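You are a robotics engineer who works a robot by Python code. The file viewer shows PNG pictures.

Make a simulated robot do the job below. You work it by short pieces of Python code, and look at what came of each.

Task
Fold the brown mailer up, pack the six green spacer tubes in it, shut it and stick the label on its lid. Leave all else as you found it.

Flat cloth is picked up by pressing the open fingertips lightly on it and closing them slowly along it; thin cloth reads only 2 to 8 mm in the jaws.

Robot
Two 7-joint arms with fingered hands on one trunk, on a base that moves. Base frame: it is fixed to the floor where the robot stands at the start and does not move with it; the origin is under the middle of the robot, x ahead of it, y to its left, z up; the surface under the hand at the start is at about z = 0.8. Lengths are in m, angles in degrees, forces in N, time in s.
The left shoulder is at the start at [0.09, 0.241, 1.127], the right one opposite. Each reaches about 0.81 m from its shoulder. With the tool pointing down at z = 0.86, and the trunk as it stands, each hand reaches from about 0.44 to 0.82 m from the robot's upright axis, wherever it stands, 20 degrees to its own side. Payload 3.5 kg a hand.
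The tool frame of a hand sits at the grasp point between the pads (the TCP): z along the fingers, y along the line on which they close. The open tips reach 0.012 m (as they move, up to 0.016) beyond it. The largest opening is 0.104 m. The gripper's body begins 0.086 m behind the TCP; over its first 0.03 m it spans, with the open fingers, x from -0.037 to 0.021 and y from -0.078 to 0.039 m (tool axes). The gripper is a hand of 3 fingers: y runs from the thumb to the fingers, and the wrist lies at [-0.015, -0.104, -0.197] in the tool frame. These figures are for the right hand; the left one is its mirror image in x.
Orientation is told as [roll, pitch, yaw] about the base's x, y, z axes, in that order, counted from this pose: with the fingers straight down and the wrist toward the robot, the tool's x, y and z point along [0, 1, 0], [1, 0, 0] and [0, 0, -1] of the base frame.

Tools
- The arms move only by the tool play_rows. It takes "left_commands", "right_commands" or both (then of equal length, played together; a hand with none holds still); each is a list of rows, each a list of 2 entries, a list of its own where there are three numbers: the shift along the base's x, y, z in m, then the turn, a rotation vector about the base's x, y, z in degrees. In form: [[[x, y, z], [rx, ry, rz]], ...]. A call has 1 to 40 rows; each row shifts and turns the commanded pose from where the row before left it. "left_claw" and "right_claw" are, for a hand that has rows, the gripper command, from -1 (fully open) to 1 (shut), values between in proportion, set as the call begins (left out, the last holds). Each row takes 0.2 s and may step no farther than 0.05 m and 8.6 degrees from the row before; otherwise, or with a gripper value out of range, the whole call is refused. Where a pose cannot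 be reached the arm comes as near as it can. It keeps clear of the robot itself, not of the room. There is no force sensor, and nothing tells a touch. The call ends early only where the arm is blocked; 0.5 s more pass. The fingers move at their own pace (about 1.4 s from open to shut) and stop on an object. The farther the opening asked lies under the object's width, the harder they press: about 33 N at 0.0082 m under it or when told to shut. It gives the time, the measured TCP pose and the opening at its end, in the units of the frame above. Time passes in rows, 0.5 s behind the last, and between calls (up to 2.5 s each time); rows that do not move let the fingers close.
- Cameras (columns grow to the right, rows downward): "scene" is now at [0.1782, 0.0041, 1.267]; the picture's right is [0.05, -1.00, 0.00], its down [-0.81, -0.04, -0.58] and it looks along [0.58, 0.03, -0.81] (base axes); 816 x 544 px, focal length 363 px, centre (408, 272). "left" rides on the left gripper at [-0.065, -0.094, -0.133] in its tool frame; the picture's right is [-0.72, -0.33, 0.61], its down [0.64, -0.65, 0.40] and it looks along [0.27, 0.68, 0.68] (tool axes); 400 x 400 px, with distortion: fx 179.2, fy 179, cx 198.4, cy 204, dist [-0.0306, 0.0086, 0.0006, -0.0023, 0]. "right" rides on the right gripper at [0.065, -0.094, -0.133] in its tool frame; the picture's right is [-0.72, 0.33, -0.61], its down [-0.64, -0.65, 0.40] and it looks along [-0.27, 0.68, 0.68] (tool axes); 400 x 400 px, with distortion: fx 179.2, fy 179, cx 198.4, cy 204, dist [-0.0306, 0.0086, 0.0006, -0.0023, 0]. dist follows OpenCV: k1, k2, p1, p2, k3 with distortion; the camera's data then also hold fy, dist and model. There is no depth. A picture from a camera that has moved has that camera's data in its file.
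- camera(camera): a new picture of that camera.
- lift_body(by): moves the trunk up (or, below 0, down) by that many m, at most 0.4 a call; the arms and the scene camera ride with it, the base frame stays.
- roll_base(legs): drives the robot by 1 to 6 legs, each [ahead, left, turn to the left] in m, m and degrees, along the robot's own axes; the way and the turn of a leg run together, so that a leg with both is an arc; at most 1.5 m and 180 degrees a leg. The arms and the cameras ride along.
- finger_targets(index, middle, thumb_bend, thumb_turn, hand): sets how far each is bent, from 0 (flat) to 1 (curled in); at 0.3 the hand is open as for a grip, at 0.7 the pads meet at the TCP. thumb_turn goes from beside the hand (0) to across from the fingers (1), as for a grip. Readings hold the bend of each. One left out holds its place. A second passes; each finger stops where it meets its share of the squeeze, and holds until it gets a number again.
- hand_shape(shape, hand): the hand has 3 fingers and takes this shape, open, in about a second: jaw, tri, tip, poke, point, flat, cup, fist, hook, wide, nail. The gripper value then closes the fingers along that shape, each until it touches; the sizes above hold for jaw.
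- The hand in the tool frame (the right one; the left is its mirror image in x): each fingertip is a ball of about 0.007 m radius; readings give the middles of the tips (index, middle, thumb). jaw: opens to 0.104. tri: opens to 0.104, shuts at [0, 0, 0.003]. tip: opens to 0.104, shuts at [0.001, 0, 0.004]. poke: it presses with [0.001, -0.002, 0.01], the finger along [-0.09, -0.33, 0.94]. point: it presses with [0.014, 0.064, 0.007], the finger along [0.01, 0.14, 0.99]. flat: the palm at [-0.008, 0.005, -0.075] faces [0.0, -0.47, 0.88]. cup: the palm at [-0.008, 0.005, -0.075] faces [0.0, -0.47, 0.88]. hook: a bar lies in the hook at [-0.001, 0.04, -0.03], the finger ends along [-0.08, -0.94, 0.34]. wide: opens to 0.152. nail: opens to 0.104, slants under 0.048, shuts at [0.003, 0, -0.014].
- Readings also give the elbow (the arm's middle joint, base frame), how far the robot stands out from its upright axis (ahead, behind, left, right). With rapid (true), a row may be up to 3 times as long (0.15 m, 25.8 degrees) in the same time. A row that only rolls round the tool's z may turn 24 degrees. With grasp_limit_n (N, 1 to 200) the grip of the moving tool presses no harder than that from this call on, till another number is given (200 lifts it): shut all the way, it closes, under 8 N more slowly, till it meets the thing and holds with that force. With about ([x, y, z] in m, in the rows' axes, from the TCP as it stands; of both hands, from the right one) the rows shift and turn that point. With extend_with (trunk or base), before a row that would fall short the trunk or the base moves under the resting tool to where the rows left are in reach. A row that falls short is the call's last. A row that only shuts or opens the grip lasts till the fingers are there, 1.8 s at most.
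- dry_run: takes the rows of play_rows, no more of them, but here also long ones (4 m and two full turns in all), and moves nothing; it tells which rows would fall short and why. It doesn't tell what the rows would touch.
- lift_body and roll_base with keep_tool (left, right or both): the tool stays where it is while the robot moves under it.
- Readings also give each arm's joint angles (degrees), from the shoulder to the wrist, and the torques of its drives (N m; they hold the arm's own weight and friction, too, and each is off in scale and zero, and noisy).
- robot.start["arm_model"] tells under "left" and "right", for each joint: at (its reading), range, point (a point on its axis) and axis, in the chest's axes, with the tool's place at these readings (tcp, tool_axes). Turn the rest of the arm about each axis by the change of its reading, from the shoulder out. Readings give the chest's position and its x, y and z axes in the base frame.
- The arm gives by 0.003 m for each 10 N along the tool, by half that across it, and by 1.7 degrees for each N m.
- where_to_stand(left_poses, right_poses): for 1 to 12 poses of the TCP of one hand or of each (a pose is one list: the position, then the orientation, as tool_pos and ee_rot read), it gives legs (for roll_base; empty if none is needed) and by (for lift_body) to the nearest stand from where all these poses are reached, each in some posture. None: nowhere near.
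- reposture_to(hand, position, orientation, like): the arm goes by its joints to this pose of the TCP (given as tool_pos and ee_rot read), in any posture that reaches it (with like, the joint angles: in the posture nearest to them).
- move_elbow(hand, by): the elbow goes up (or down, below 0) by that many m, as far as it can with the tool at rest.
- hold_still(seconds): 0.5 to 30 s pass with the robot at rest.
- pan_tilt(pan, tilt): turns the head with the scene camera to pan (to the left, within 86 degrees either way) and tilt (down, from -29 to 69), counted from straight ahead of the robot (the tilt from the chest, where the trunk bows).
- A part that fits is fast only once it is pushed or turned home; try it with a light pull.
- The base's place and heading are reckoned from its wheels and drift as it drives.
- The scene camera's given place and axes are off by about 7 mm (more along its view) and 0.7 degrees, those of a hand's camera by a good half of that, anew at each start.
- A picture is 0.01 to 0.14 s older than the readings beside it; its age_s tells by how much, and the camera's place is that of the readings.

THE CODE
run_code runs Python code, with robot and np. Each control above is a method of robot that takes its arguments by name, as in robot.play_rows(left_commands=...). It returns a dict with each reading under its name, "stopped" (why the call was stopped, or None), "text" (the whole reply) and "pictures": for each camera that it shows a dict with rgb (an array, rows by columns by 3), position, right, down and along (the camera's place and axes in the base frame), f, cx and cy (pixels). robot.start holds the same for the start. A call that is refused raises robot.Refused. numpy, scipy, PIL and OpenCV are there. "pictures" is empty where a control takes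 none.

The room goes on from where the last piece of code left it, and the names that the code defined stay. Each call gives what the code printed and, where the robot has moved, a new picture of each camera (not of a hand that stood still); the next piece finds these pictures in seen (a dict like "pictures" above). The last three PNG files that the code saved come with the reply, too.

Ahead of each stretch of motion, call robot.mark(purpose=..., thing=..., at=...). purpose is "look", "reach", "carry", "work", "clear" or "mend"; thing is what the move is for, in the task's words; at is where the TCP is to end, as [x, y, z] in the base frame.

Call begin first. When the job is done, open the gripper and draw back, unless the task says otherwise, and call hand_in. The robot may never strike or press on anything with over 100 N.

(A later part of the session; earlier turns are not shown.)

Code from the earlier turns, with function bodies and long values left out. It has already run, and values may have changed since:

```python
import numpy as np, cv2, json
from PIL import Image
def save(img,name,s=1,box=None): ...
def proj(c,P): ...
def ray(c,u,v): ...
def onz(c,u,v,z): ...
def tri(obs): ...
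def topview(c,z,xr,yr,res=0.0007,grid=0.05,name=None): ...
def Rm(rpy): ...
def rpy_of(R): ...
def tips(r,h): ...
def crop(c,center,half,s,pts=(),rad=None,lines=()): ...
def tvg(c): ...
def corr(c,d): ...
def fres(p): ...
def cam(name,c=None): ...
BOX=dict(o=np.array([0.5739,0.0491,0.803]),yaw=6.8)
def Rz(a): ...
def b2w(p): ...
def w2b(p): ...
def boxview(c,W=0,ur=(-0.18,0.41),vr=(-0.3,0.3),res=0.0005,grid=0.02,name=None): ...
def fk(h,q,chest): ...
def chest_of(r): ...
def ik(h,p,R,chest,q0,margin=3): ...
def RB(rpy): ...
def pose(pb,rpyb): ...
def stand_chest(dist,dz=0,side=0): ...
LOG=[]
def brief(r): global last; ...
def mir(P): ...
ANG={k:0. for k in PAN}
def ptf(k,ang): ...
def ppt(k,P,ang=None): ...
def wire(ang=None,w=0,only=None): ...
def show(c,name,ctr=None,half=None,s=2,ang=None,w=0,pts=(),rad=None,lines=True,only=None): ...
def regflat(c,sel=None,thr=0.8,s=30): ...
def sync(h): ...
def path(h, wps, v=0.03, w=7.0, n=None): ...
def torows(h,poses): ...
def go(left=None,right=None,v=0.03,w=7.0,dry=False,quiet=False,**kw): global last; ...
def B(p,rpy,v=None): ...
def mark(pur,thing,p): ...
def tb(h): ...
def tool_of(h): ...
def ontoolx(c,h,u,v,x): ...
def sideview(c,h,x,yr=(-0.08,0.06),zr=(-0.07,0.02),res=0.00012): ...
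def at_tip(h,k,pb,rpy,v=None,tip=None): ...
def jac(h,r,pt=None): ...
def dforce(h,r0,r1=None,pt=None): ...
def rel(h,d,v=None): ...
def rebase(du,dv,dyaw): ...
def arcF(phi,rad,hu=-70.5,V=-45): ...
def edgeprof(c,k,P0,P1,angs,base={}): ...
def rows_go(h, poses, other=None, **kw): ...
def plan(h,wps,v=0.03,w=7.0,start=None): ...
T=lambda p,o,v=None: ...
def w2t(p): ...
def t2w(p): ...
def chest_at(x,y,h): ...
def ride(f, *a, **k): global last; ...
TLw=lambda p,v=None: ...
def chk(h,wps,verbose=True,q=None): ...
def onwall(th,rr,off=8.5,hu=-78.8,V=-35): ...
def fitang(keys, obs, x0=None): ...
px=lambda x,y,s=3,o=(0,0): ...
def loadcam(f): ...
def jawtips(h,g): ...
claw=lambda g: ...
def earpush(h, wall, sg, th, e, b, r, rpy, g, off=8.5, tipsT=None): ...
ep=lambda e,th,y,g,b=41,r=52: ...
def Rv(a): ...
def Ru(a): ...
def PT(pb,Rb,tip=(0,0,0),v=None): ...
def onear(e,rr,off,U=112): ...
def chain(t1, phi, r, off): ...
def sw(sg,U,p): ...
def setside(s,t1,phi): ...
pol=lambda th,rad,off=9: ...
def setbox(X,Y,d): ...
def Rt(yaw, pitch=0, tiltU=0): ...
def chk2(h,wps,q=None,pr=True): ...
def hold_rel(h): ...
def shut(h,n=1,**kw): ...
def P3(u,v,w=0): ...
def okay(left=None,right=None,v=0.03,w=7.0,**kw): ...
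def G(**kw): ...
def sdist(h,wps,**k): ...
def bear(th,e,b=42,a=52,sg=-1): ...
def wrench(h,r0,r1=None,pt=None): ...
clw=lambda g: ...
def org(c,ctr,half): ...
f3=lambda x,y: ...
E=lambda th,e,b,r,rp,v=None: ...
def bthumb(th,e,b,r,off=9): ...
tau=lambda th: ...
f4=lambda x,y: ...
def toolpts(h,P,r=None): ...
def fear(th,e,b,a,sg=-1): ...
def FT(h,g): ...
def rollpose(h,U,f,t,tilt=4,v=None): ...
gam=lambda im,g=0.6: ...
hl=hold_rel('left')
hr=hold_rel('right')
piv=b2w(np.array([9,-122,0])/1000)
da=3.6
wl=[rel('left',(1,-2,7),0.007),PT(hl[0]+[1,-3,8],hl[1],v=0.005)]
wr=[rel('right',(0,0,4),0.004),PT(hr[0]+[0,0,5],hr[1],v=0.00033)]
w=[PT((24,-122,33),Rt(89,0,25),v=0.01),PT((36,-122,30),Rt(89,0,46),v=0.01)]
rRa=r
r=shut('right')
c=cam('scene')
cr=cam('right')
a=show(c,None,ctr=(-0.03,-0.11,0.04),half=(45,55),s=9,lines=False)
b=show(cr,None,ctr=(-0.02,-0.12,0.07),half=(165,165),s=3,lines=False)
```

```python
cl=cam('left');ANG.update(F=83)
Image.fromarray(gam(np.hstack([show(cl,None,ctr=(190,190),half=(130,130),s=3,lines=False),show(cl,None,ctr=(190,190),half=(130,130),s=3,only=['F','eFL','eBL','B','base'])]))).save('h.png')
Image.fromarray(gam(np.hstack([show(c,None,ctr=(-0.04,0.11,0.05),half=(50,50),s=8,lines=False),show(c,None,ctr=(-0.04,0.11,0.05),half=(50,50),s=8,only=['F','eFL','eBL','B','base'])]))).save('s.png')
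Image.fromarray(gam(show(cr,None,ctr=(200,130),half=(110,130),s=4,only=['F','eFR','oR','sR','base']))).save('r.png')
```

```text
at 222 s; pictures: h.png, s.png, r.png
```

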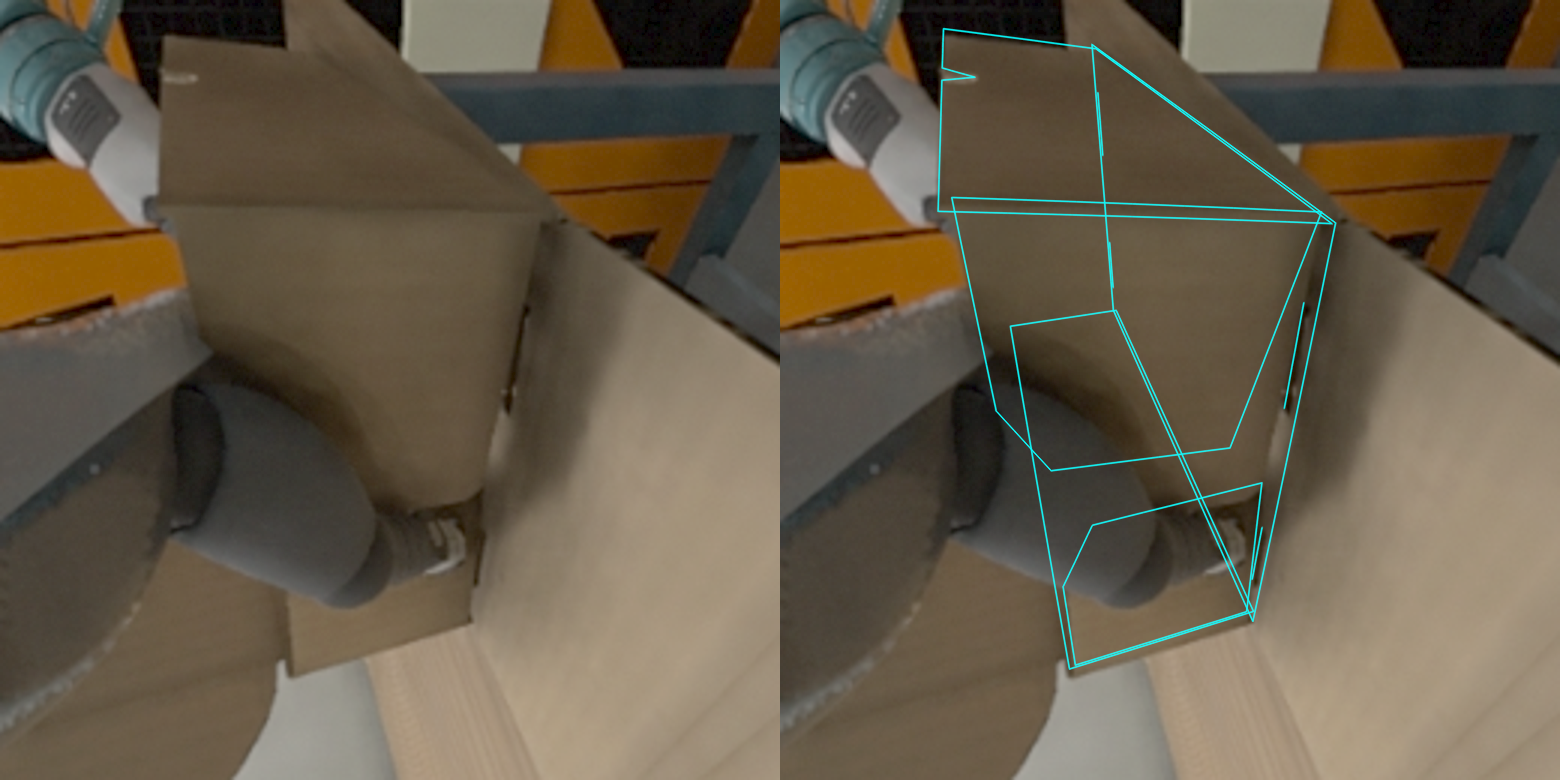

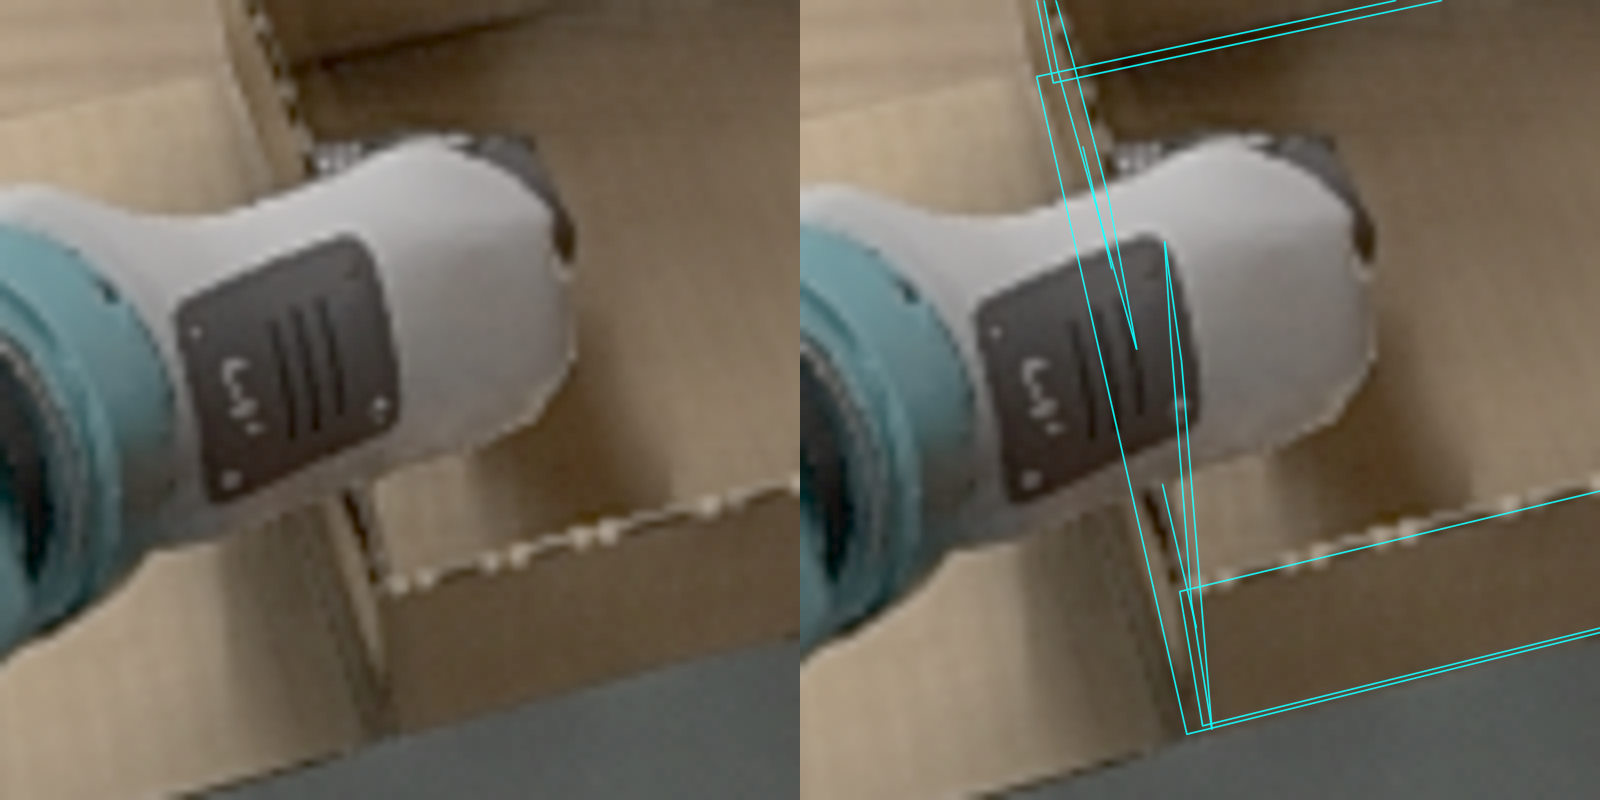

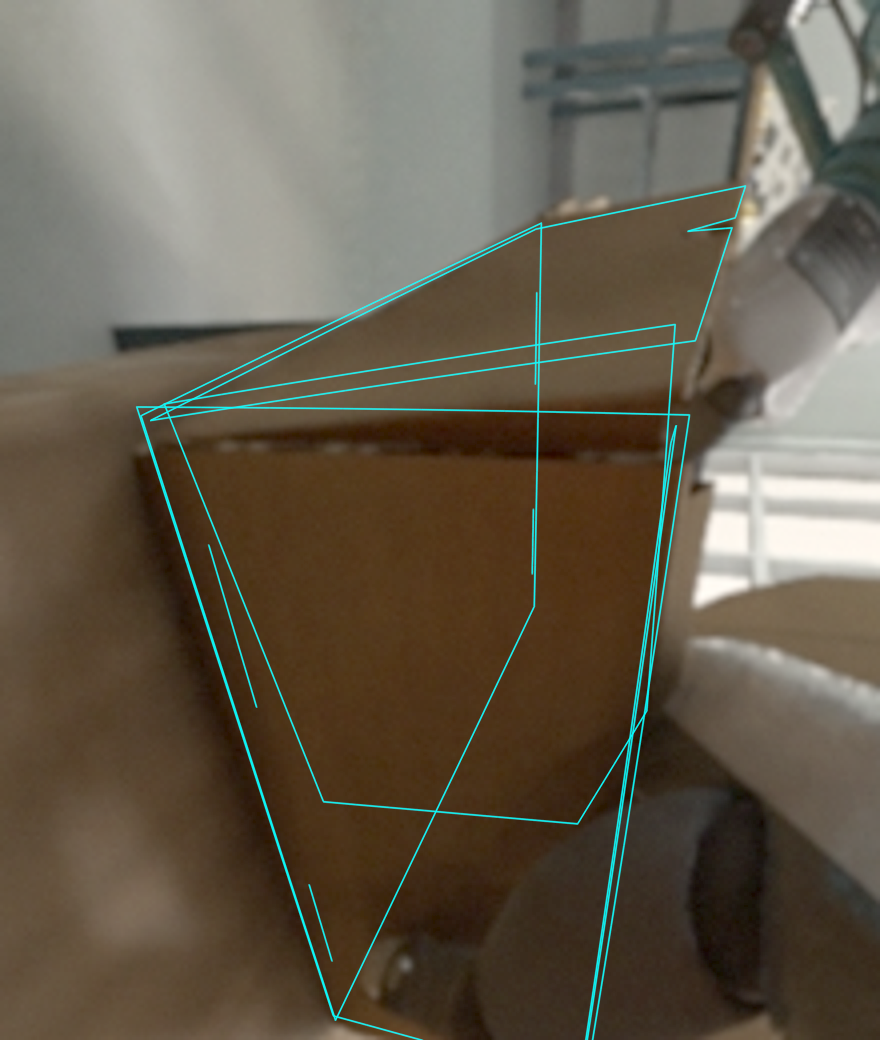

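```python
def tiltby(h,da,d=(0,0,0),v=None):
    pb,Rb=hold_rel(h);return PT(pb+np.array(d),Rv(-da)@Rb,v=v)
r=shut('right',c=claw(17));print(tb('right'))
r=G(right=[tiltby('right',2.5,(1,0,-10),0.003)],left=[tiltby('left',4.5,(0,0,-1),0.003)]);print(tb('right'),wrench('right',rRa))
c=cam('scene');cr=cam('right');cl=cam('left')
a=show(c,None,ctr=(-0.03,-0.11,0.04),half=(45,55),s=9,lines=False)
b=show(cr,None,ctr=(-0.02,-0.12,0.07),half=(165,165),s=3,lines=False)
Image.fromarray(gam(np.hstack([a,b]))).save('h.png')
```

```text
t 222.2 stopped None
  left pos [0.4481, 0.0534, 0.8213] box [ 21.3 115.5  18.3] rot [47.7, -0.2, -65.5] w 0.0002 wide [0.7, 0.71, 0.69, 1.0] q [53.2, 29.8, -80.1, 114.2, 5.4, -50.5, -7.2] elb [0.1223, 0.3221, 0.9738]
  right pos [0.5633, -0.1574, 0.8307] box [  36.7 -124.2   27.7] rot [-45.8, -0.4, 114.0] w 0.0178 jaw [0.64, 0.63, 0.67, 1.0] q [55.2, 67.0, -73.4, 108.2, 89.2, -17.7, -85.7] elb [0.3426, -0.526, 1.0724]
[[  35.  -106.9   21.7]
 [  46.2 -107.    34.2]
 [  37.6 -133.    26.1]]
t 223.6 stopped None
  left pos [0.4489, 0.0529, 0.8211] box [ 21.9 114.7  18.1] rot [49.6, -0.1, -65.0] w 0.0002 wide [0.7, 0.71, 0.69, 1.0] q [51.9, 29.3, -79.9, 114.2, 2.0, -51.2, -7.0] elb [0.1181, 0.3221, 0.9662]
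  right pos [0.5616, -0.1557, 0.8291] box [  35.9 -122.    26.1] rot [-47.2, -1.0, 113.7] w 0.0171 jaw [0.59, 0.61, 0.67, 1.0] q [54.0, 66.8, -73.3, 107.7, 90.3, -15.4, -88.1] elb [0.3384, -0.5245, 1.0742]
  err left [ 3.4 -3.7  8.6] [-0.9  1.7  0. ]
  err right [-1.1  0.   6.1] [-0.3  1.3 -0.6]
[[  35.4 -100.3   18.7]
 [  46.1 -104.5   32.4]
 [  38.3 -132.5   24. ]] (array([  7.9,   1.6, -12.3]), array([-1.62,  0.89, -0.07]))
at 224 s; pictures: scene, right, h.png
```

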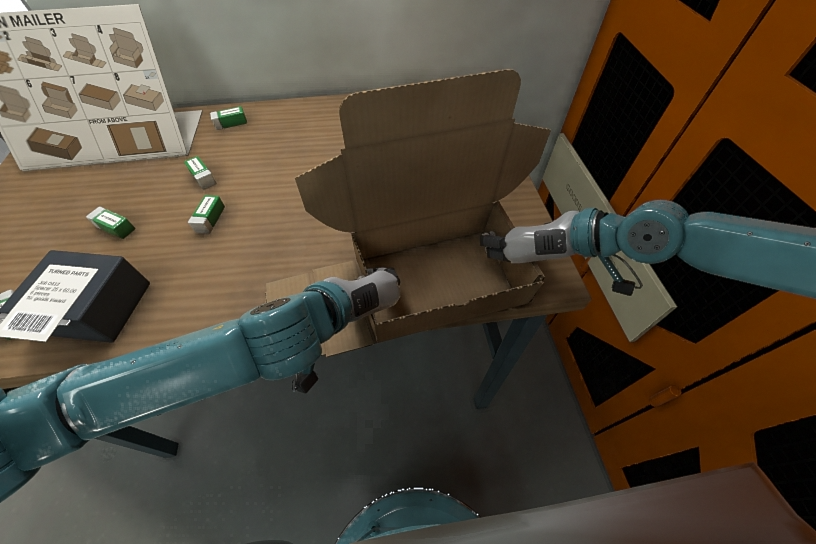

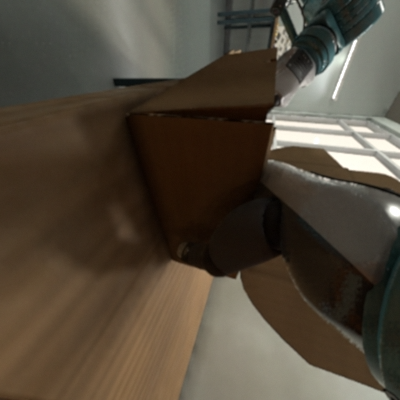

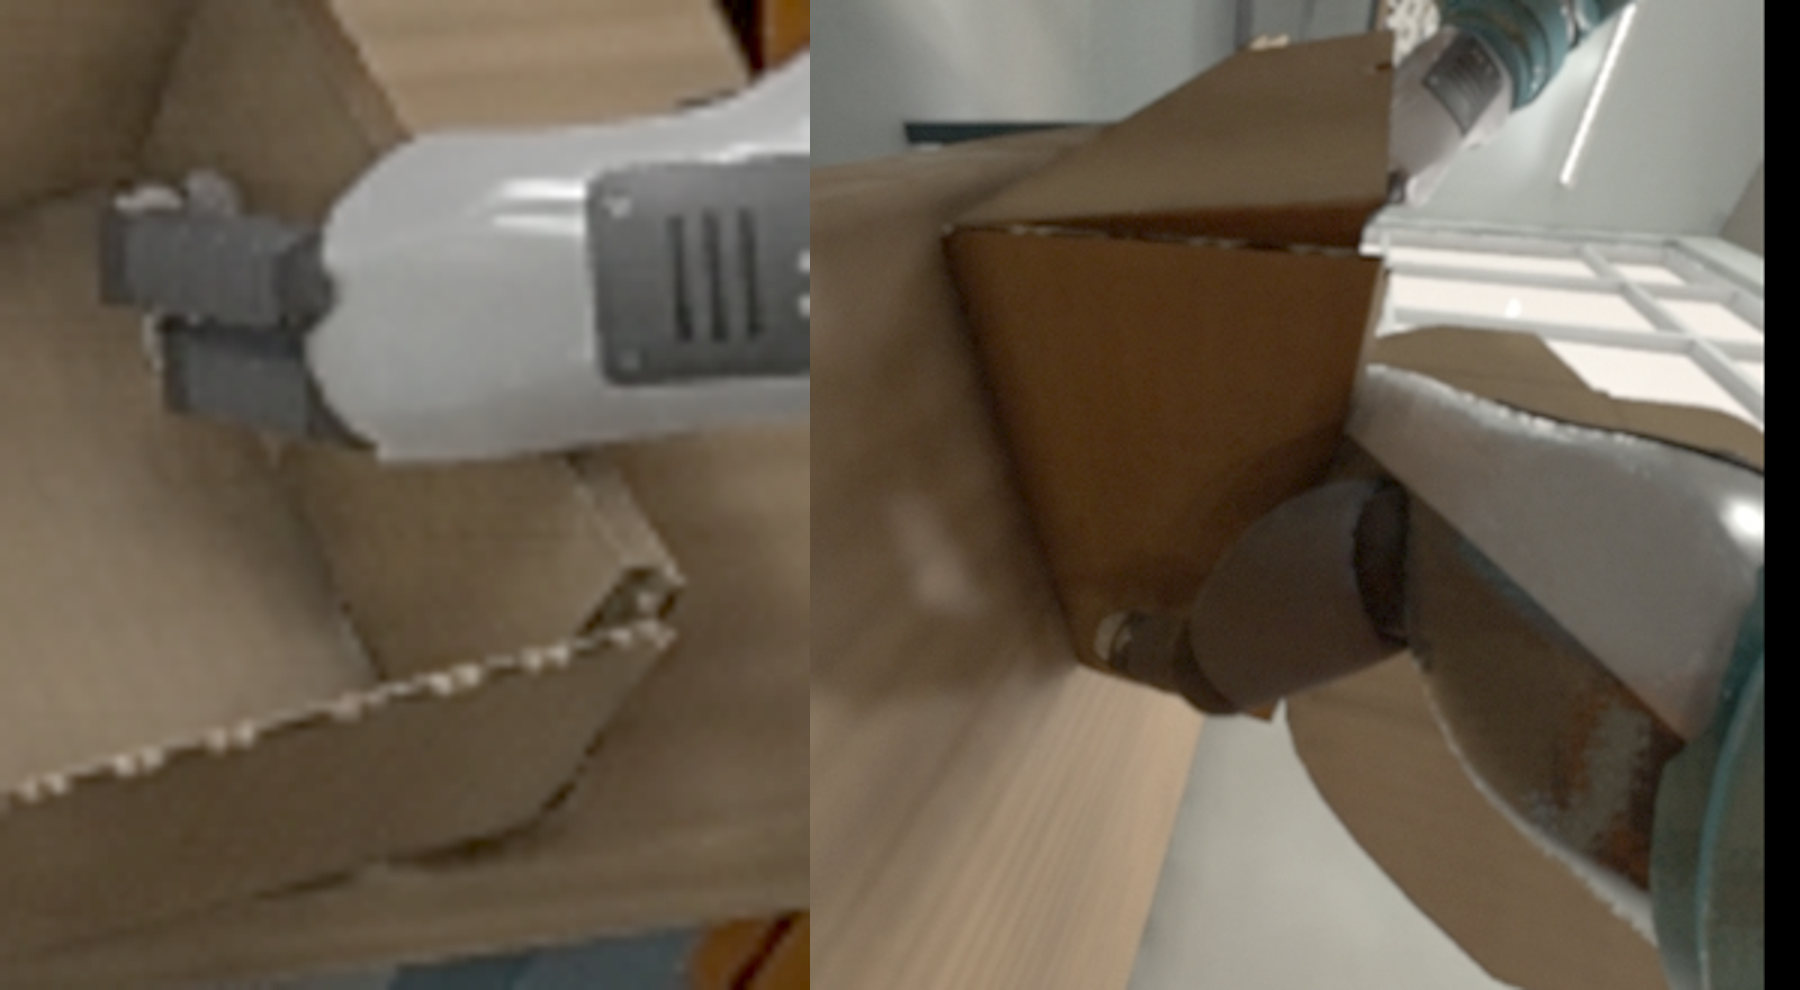

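```python
im=crop(cr,(205,125),(95,60),9);Image.fromarray(gam(im)).save('h.png');print(205-95,125-60)
im=crop(c,(440,290),(125,70),7);Image.fromarray(gam(im)).save('s.png')
```

```text
110 65
at 224 s; pictures: h.png, s.png
```

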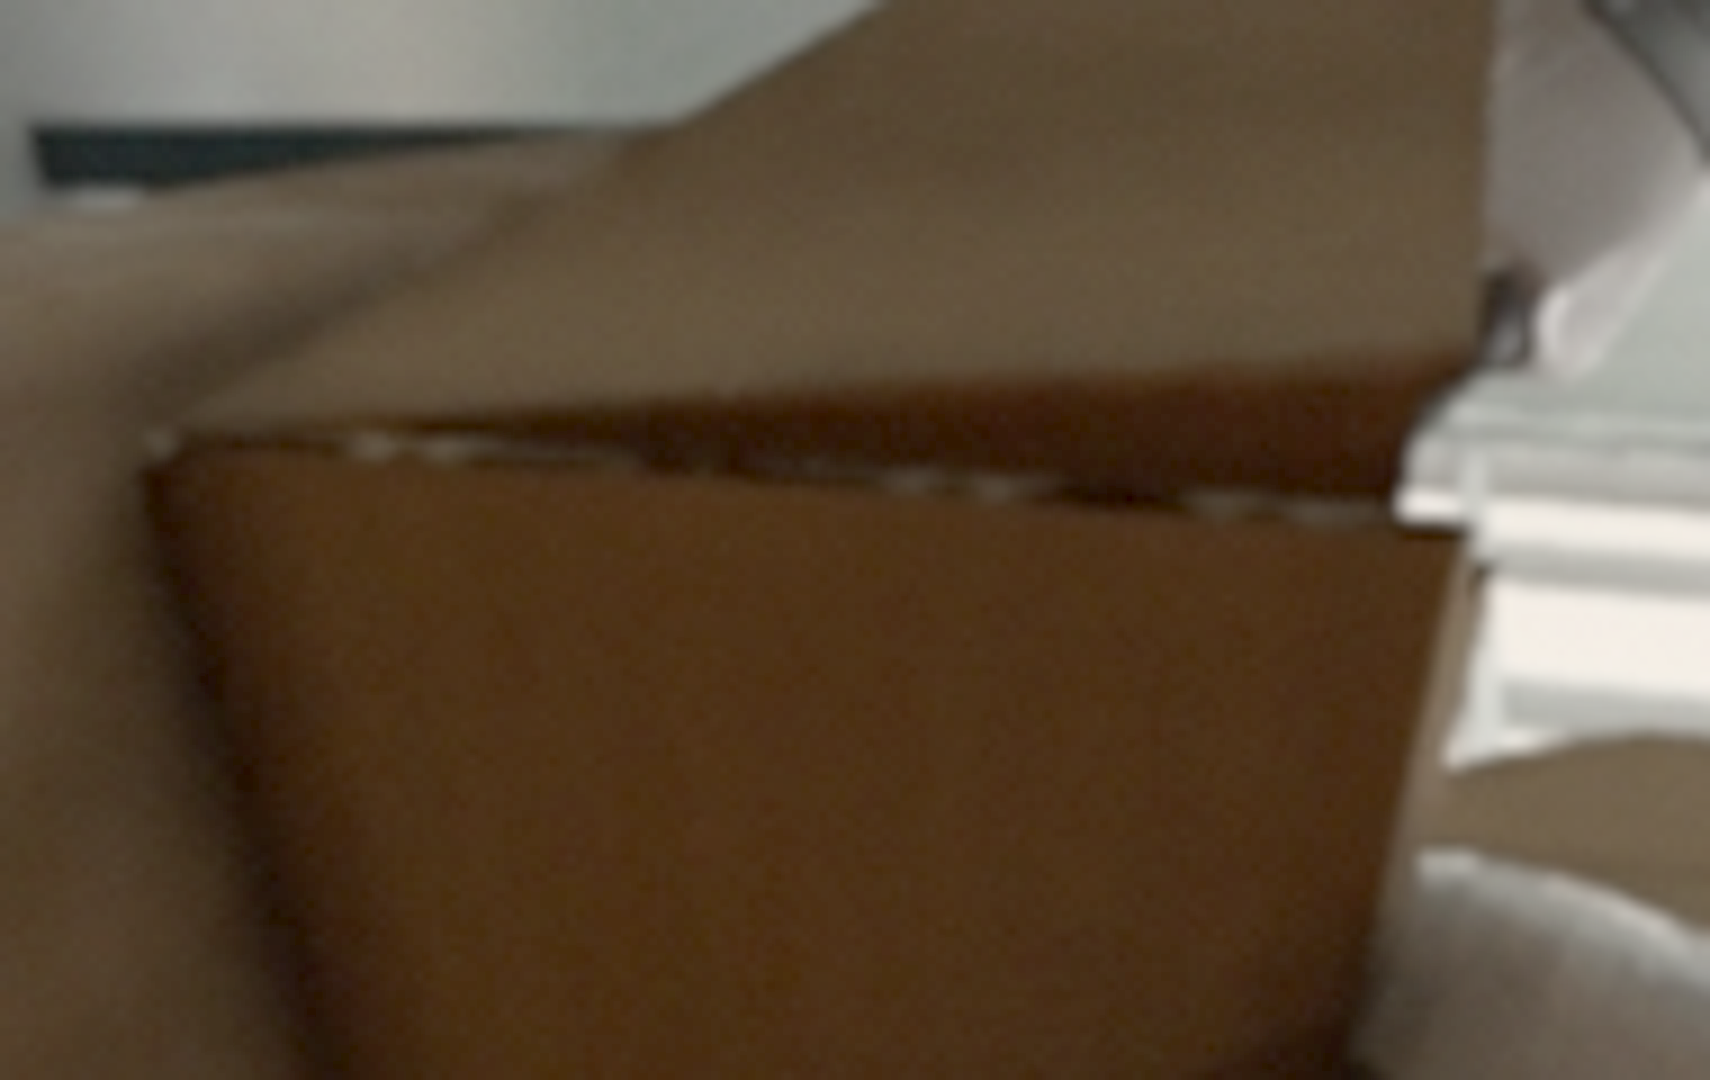

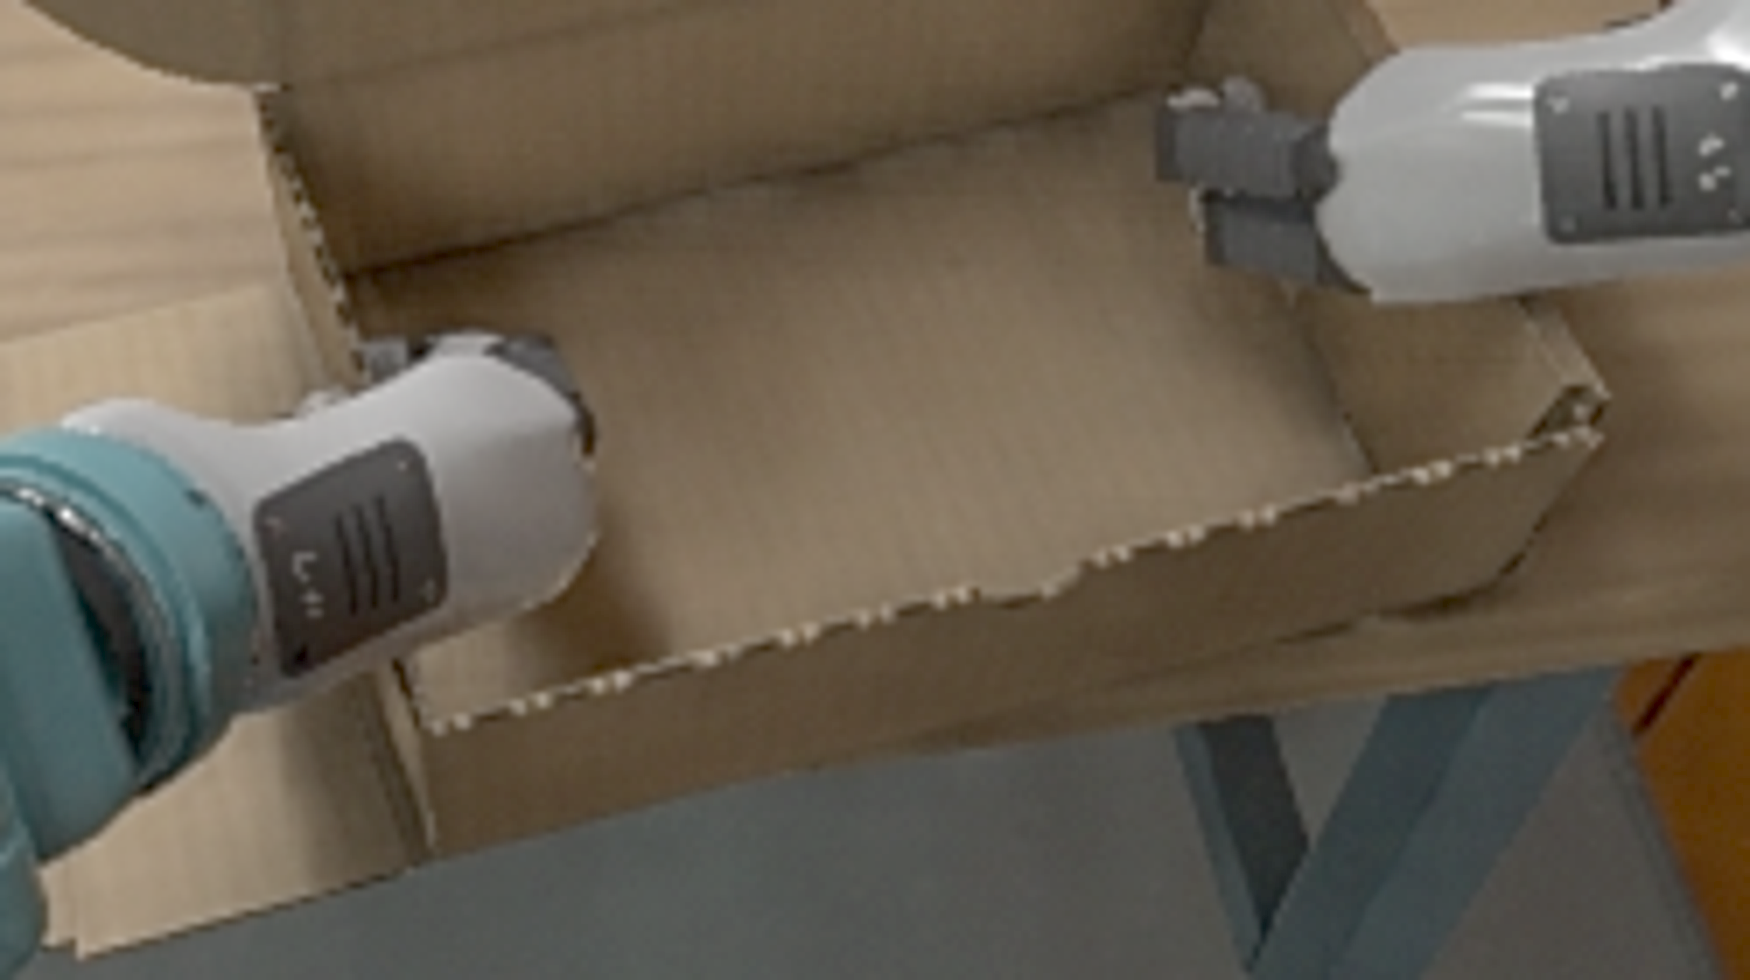

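```python
z=lambda n:[[[0,0,0],[0,0,0]]]*n
r=shut('right',n=1);r=shut('right',n=1) if r['right_gripper_width']>0.016 else r;print(tb('right'))
r=G(right=[tiltby('right',2.5,(0,1.5,-7),0.002)]);print(tb('right'),wrench('right',rRa))
c=cam('scene');cr=cam('right')
a=crop(cr,(205,135),(95,70),6);b=show(c,None,ctr=(-0.03,-0.11,0.04),half=(45,60),s=7,lines=False)
Image.fromarray(gam(np.hstack([a,b]))).save('h.png')
```

```text
t 224.7 stopped None
  left pos [0.4487, 0.0529, 0.8211] box [ 21.7 114.8  18.1] rot [49.6, 0.0, -64.9] w 0.0002 wide [0.7, 0.71, 0.69, 1.0] q [51.9, 29.2, -79.9, 114.2, 2.0, -51.3, -7.0] elb [0.1211, 0.3174, 0.9672]
  right pos [0.5646, -0.1576, 0.8277] box [  37.8 -125.    24.7] rot [-47.1, -0.4, 112.9] w 0.0126 jaw [0.68, 0.66, 0.69, 1.0] q [54.5, 66.9, -73.8, 107.9, 86.2, -15.4, -83.6] elb [0.3396, -0.5258, 1.0711]
[[  36.4 -111.9   19.2]
 [  47.9 -111.8   31.9]
 [  38.5 -130.    24.4]]
t 226.1 stopped stopped in row 4 (right hand): the arm was blocked; the commanded pose is now the measured one
  left pos [0.4509, 0.051, 0.8236] box [ 22.9 112.1  20.6] rot [48.7, 0.5, -64.5] w 0.0002 wide [0.71, 0.71, 0.69, 1.0] q [52.8, 28.7, -79.6, 114.4, 3.8, -52.9, -7.2] elb [0.1263, 0.3172, 0.968]
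  right pos [0.5735, -0.1643, 0.8298] box [  43.1 -134.8   26.8] rot [-47.2, 3.0, 113.9] w 0.0121 jaw [0.66, 0.66, 0.7, 1.0] q [57.0, 67.0, -74.8, 107.9, 82.3, -18.2, -81.6] elb [0.343, -0.5259, 1.0725]
  err right [  6.1 -14.3  13.8] [-5.   1.9 -0.5]
t: 226.1
left_tool_pos: [0.4509, 0.051, 0.8236]
left_ee_rot: [48.7, 0.5, -64.5]
left_gripper_width: 0.0002
left_shape: wide
left_bend: [0.71, 0.71, 0.69, 1.0]
left_fingertips: [[-0.0062, 0.0036, 0.004], [0.0094, 0.0035, 0.0022], [-0.0002, -0.0092, 0.0031]]
left_joint angles: [52.8, 28.7, -79.6, 114.4, 3.8, -52.9, -7.2]
left_joint torques: [6.01, 0.69, 3.08, 2.07, -0.21, 0.14, 0.05]
left_elbow: [0.1263, 0.3172, 0.968]
right_tool_pos: [0.5735, -0.1643, 0.8298]
right_ee_rot: [-47.2, 3.0, 113.9]
right_gripper_width: 0.0121
right_shape: jaw
right_bend: [0.66, 0.66, 0.7, 1.0]
right_fingertips: [[0.0
[[  40.7 -120.9   20.7]
 [  51.8 -119.8   32.6]
 [  42.7 -139.    25.5]] (array([-7. , 10.6,  3.4]), array([-2.61,  0.38, -2.47]))
at 226 s; pictures: scene, right, h.png
```

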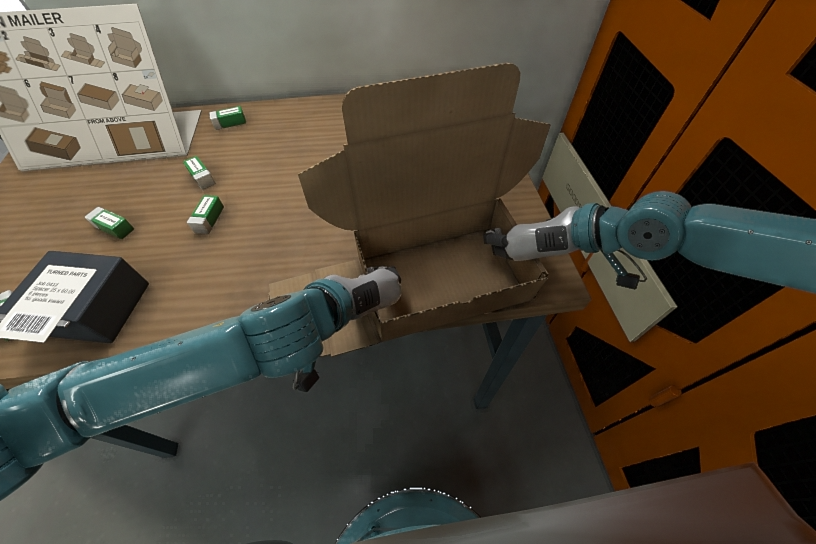

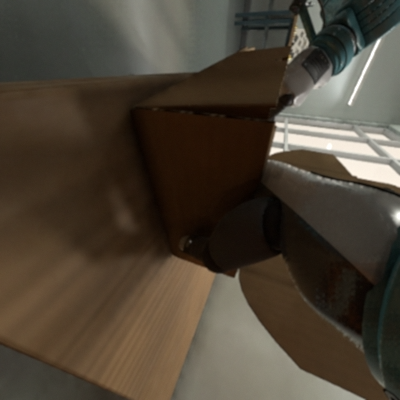

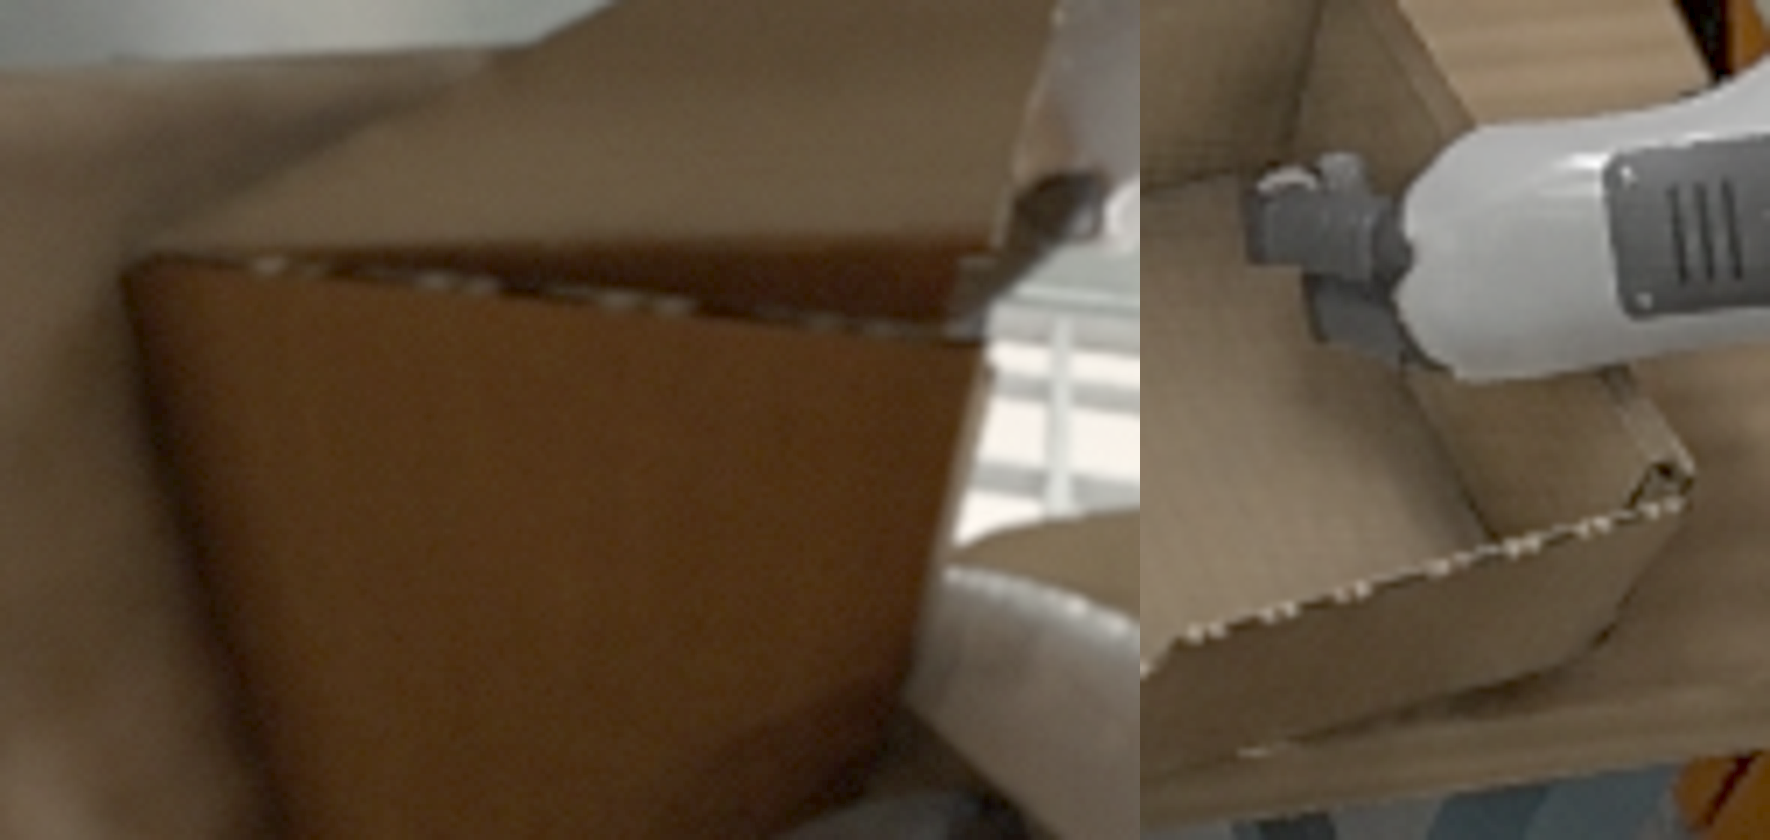

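```python
print([l for l in r['text'].split('\n') if 'block' in l or 'back' in l])
sync('left');sync('right')
r=shut('right',c=claw(30));print(tb('right'))
c=cam('scene');cr=cam('right')
a=crop(cr,(205,135),(95,70),6);b=show(c,None,ctr=(-0.03,-0.11,0.04),half=(45,60),s=7,lines=False)
Image.fromarray(gam(np.hstack([a,b]))).save('h.png')
```

```text
['stopped in row 4 (right hand): the arm was blocked; the commanded pose is now the measured one']
t 227.8 stopped None
  left pos [0.4493, 0.0525, 0.8245] box [ 22.1 114.2  21.5] rot [49.2, 0.2, -64.8] w 0.0002 wide [0.71, 0.71, 0.69, 1.0] q [52.3, 29.0, -79.7, 114.4, 2.8, -52.1, -7.1] elb [0.1239, 0.3165, 0.9655]
  right pos [0.5685, -0.159, 0.8296] box [  40.8 -127.9   26.6] rot [-48.8, 2.6, 114.9] w 0.0302 jaw [0.58, 0.59, 0.58, 1.0] q [56.2, 66.9, -75.1, 107.9, 84.7, -16.2, -85.5] elb [0.3432, -0.5242, 1.0741]
[[  40.  -106.1   18.3]
 [  50.3 -105.7   31. ]
 [  43.  -151.9   25.1]]
at 228 s; pictures: scene, right, h.png
```

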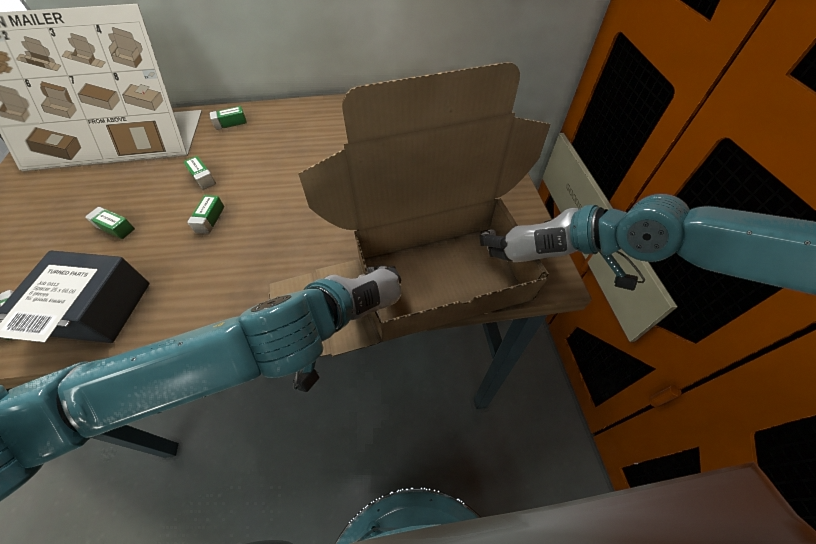

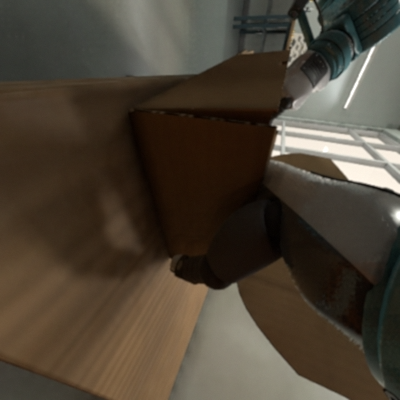

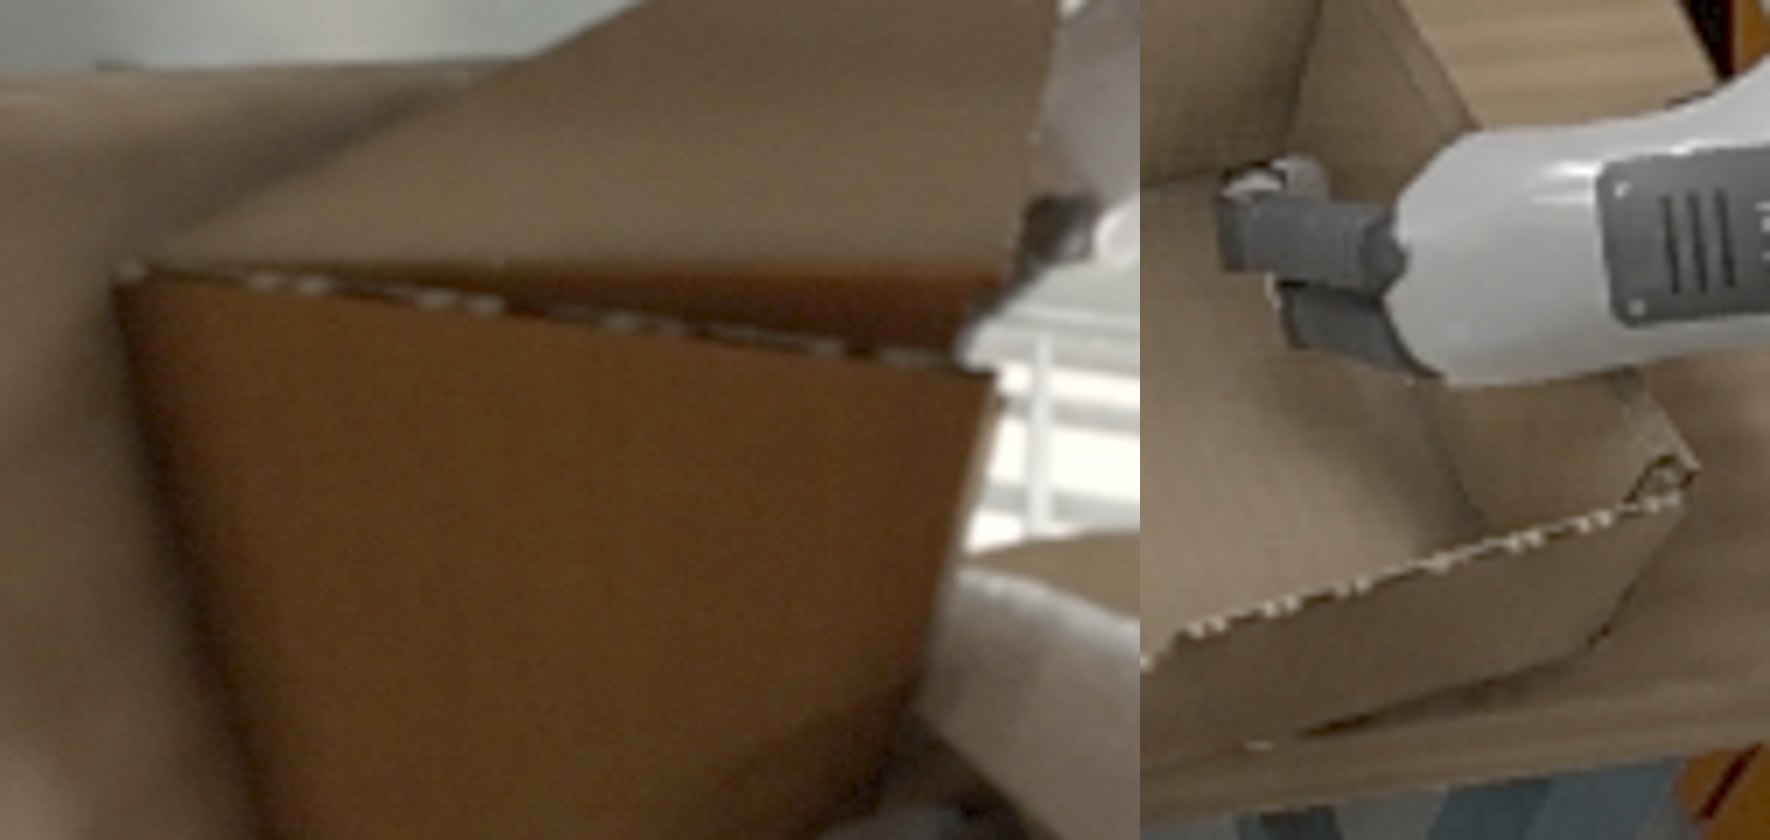

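```python
sync('left');sync('right')
w=[PT((30,-127,62),Rt(89,1,40),v=0.018),PT((20,-118,104),Rt(87,0,26),v=0.03),PT((14,-60,104),Rt(82,1,12),v=0.035),PT((12,-44,55),Rt(78,2,3),v=0.03)]
mark('reach','brown mailer',b2w(np.array([12,-44,9])/1000))
r=G(right=w)
c=cam('scene');cr=cam('right');cl=cam('left')
show(c,'s.png',ctr=(0.0,0.05,0.07),half=(190,150),s=4);
Image.fromarray(gam(np.hstack([show(cr,None,s=2),show(cr,None,s=2,lines=False)]),0.75)).save('h.png')
```

```text
t 230.4 stopped None
  left pos [0.4494, 0.0523, 0.8244] box [ 22.1 113.9  21.4] rot [49.2, 0.2, -64.8] w 0.0002 wide [0.71, 0.71, 0.69, 1.0] q [52.2, 28.9, -79.7, 114.2, 2.7, -51.9, -7.0] elb [0.1196, 0.318, 0.9683]
  right pos [0.506, -0.0954, 0.8562] box [ 11.  -43.8  53.2] rot [-3.3, 1.5, 103.3] w 0.0314 jaw [0.59, 0.59, 0.58, 1.0] q [73.7, 48.7, -76.3, 99.2, 93.0, -56.8, -41.9] elb [0.4083, -0.4394, 1.0764]
  err right [-1.   0.2 -1.8] [-0.  -0.4  0.4]
at 230 s; pictures: scene, right, s.png, h.png
```

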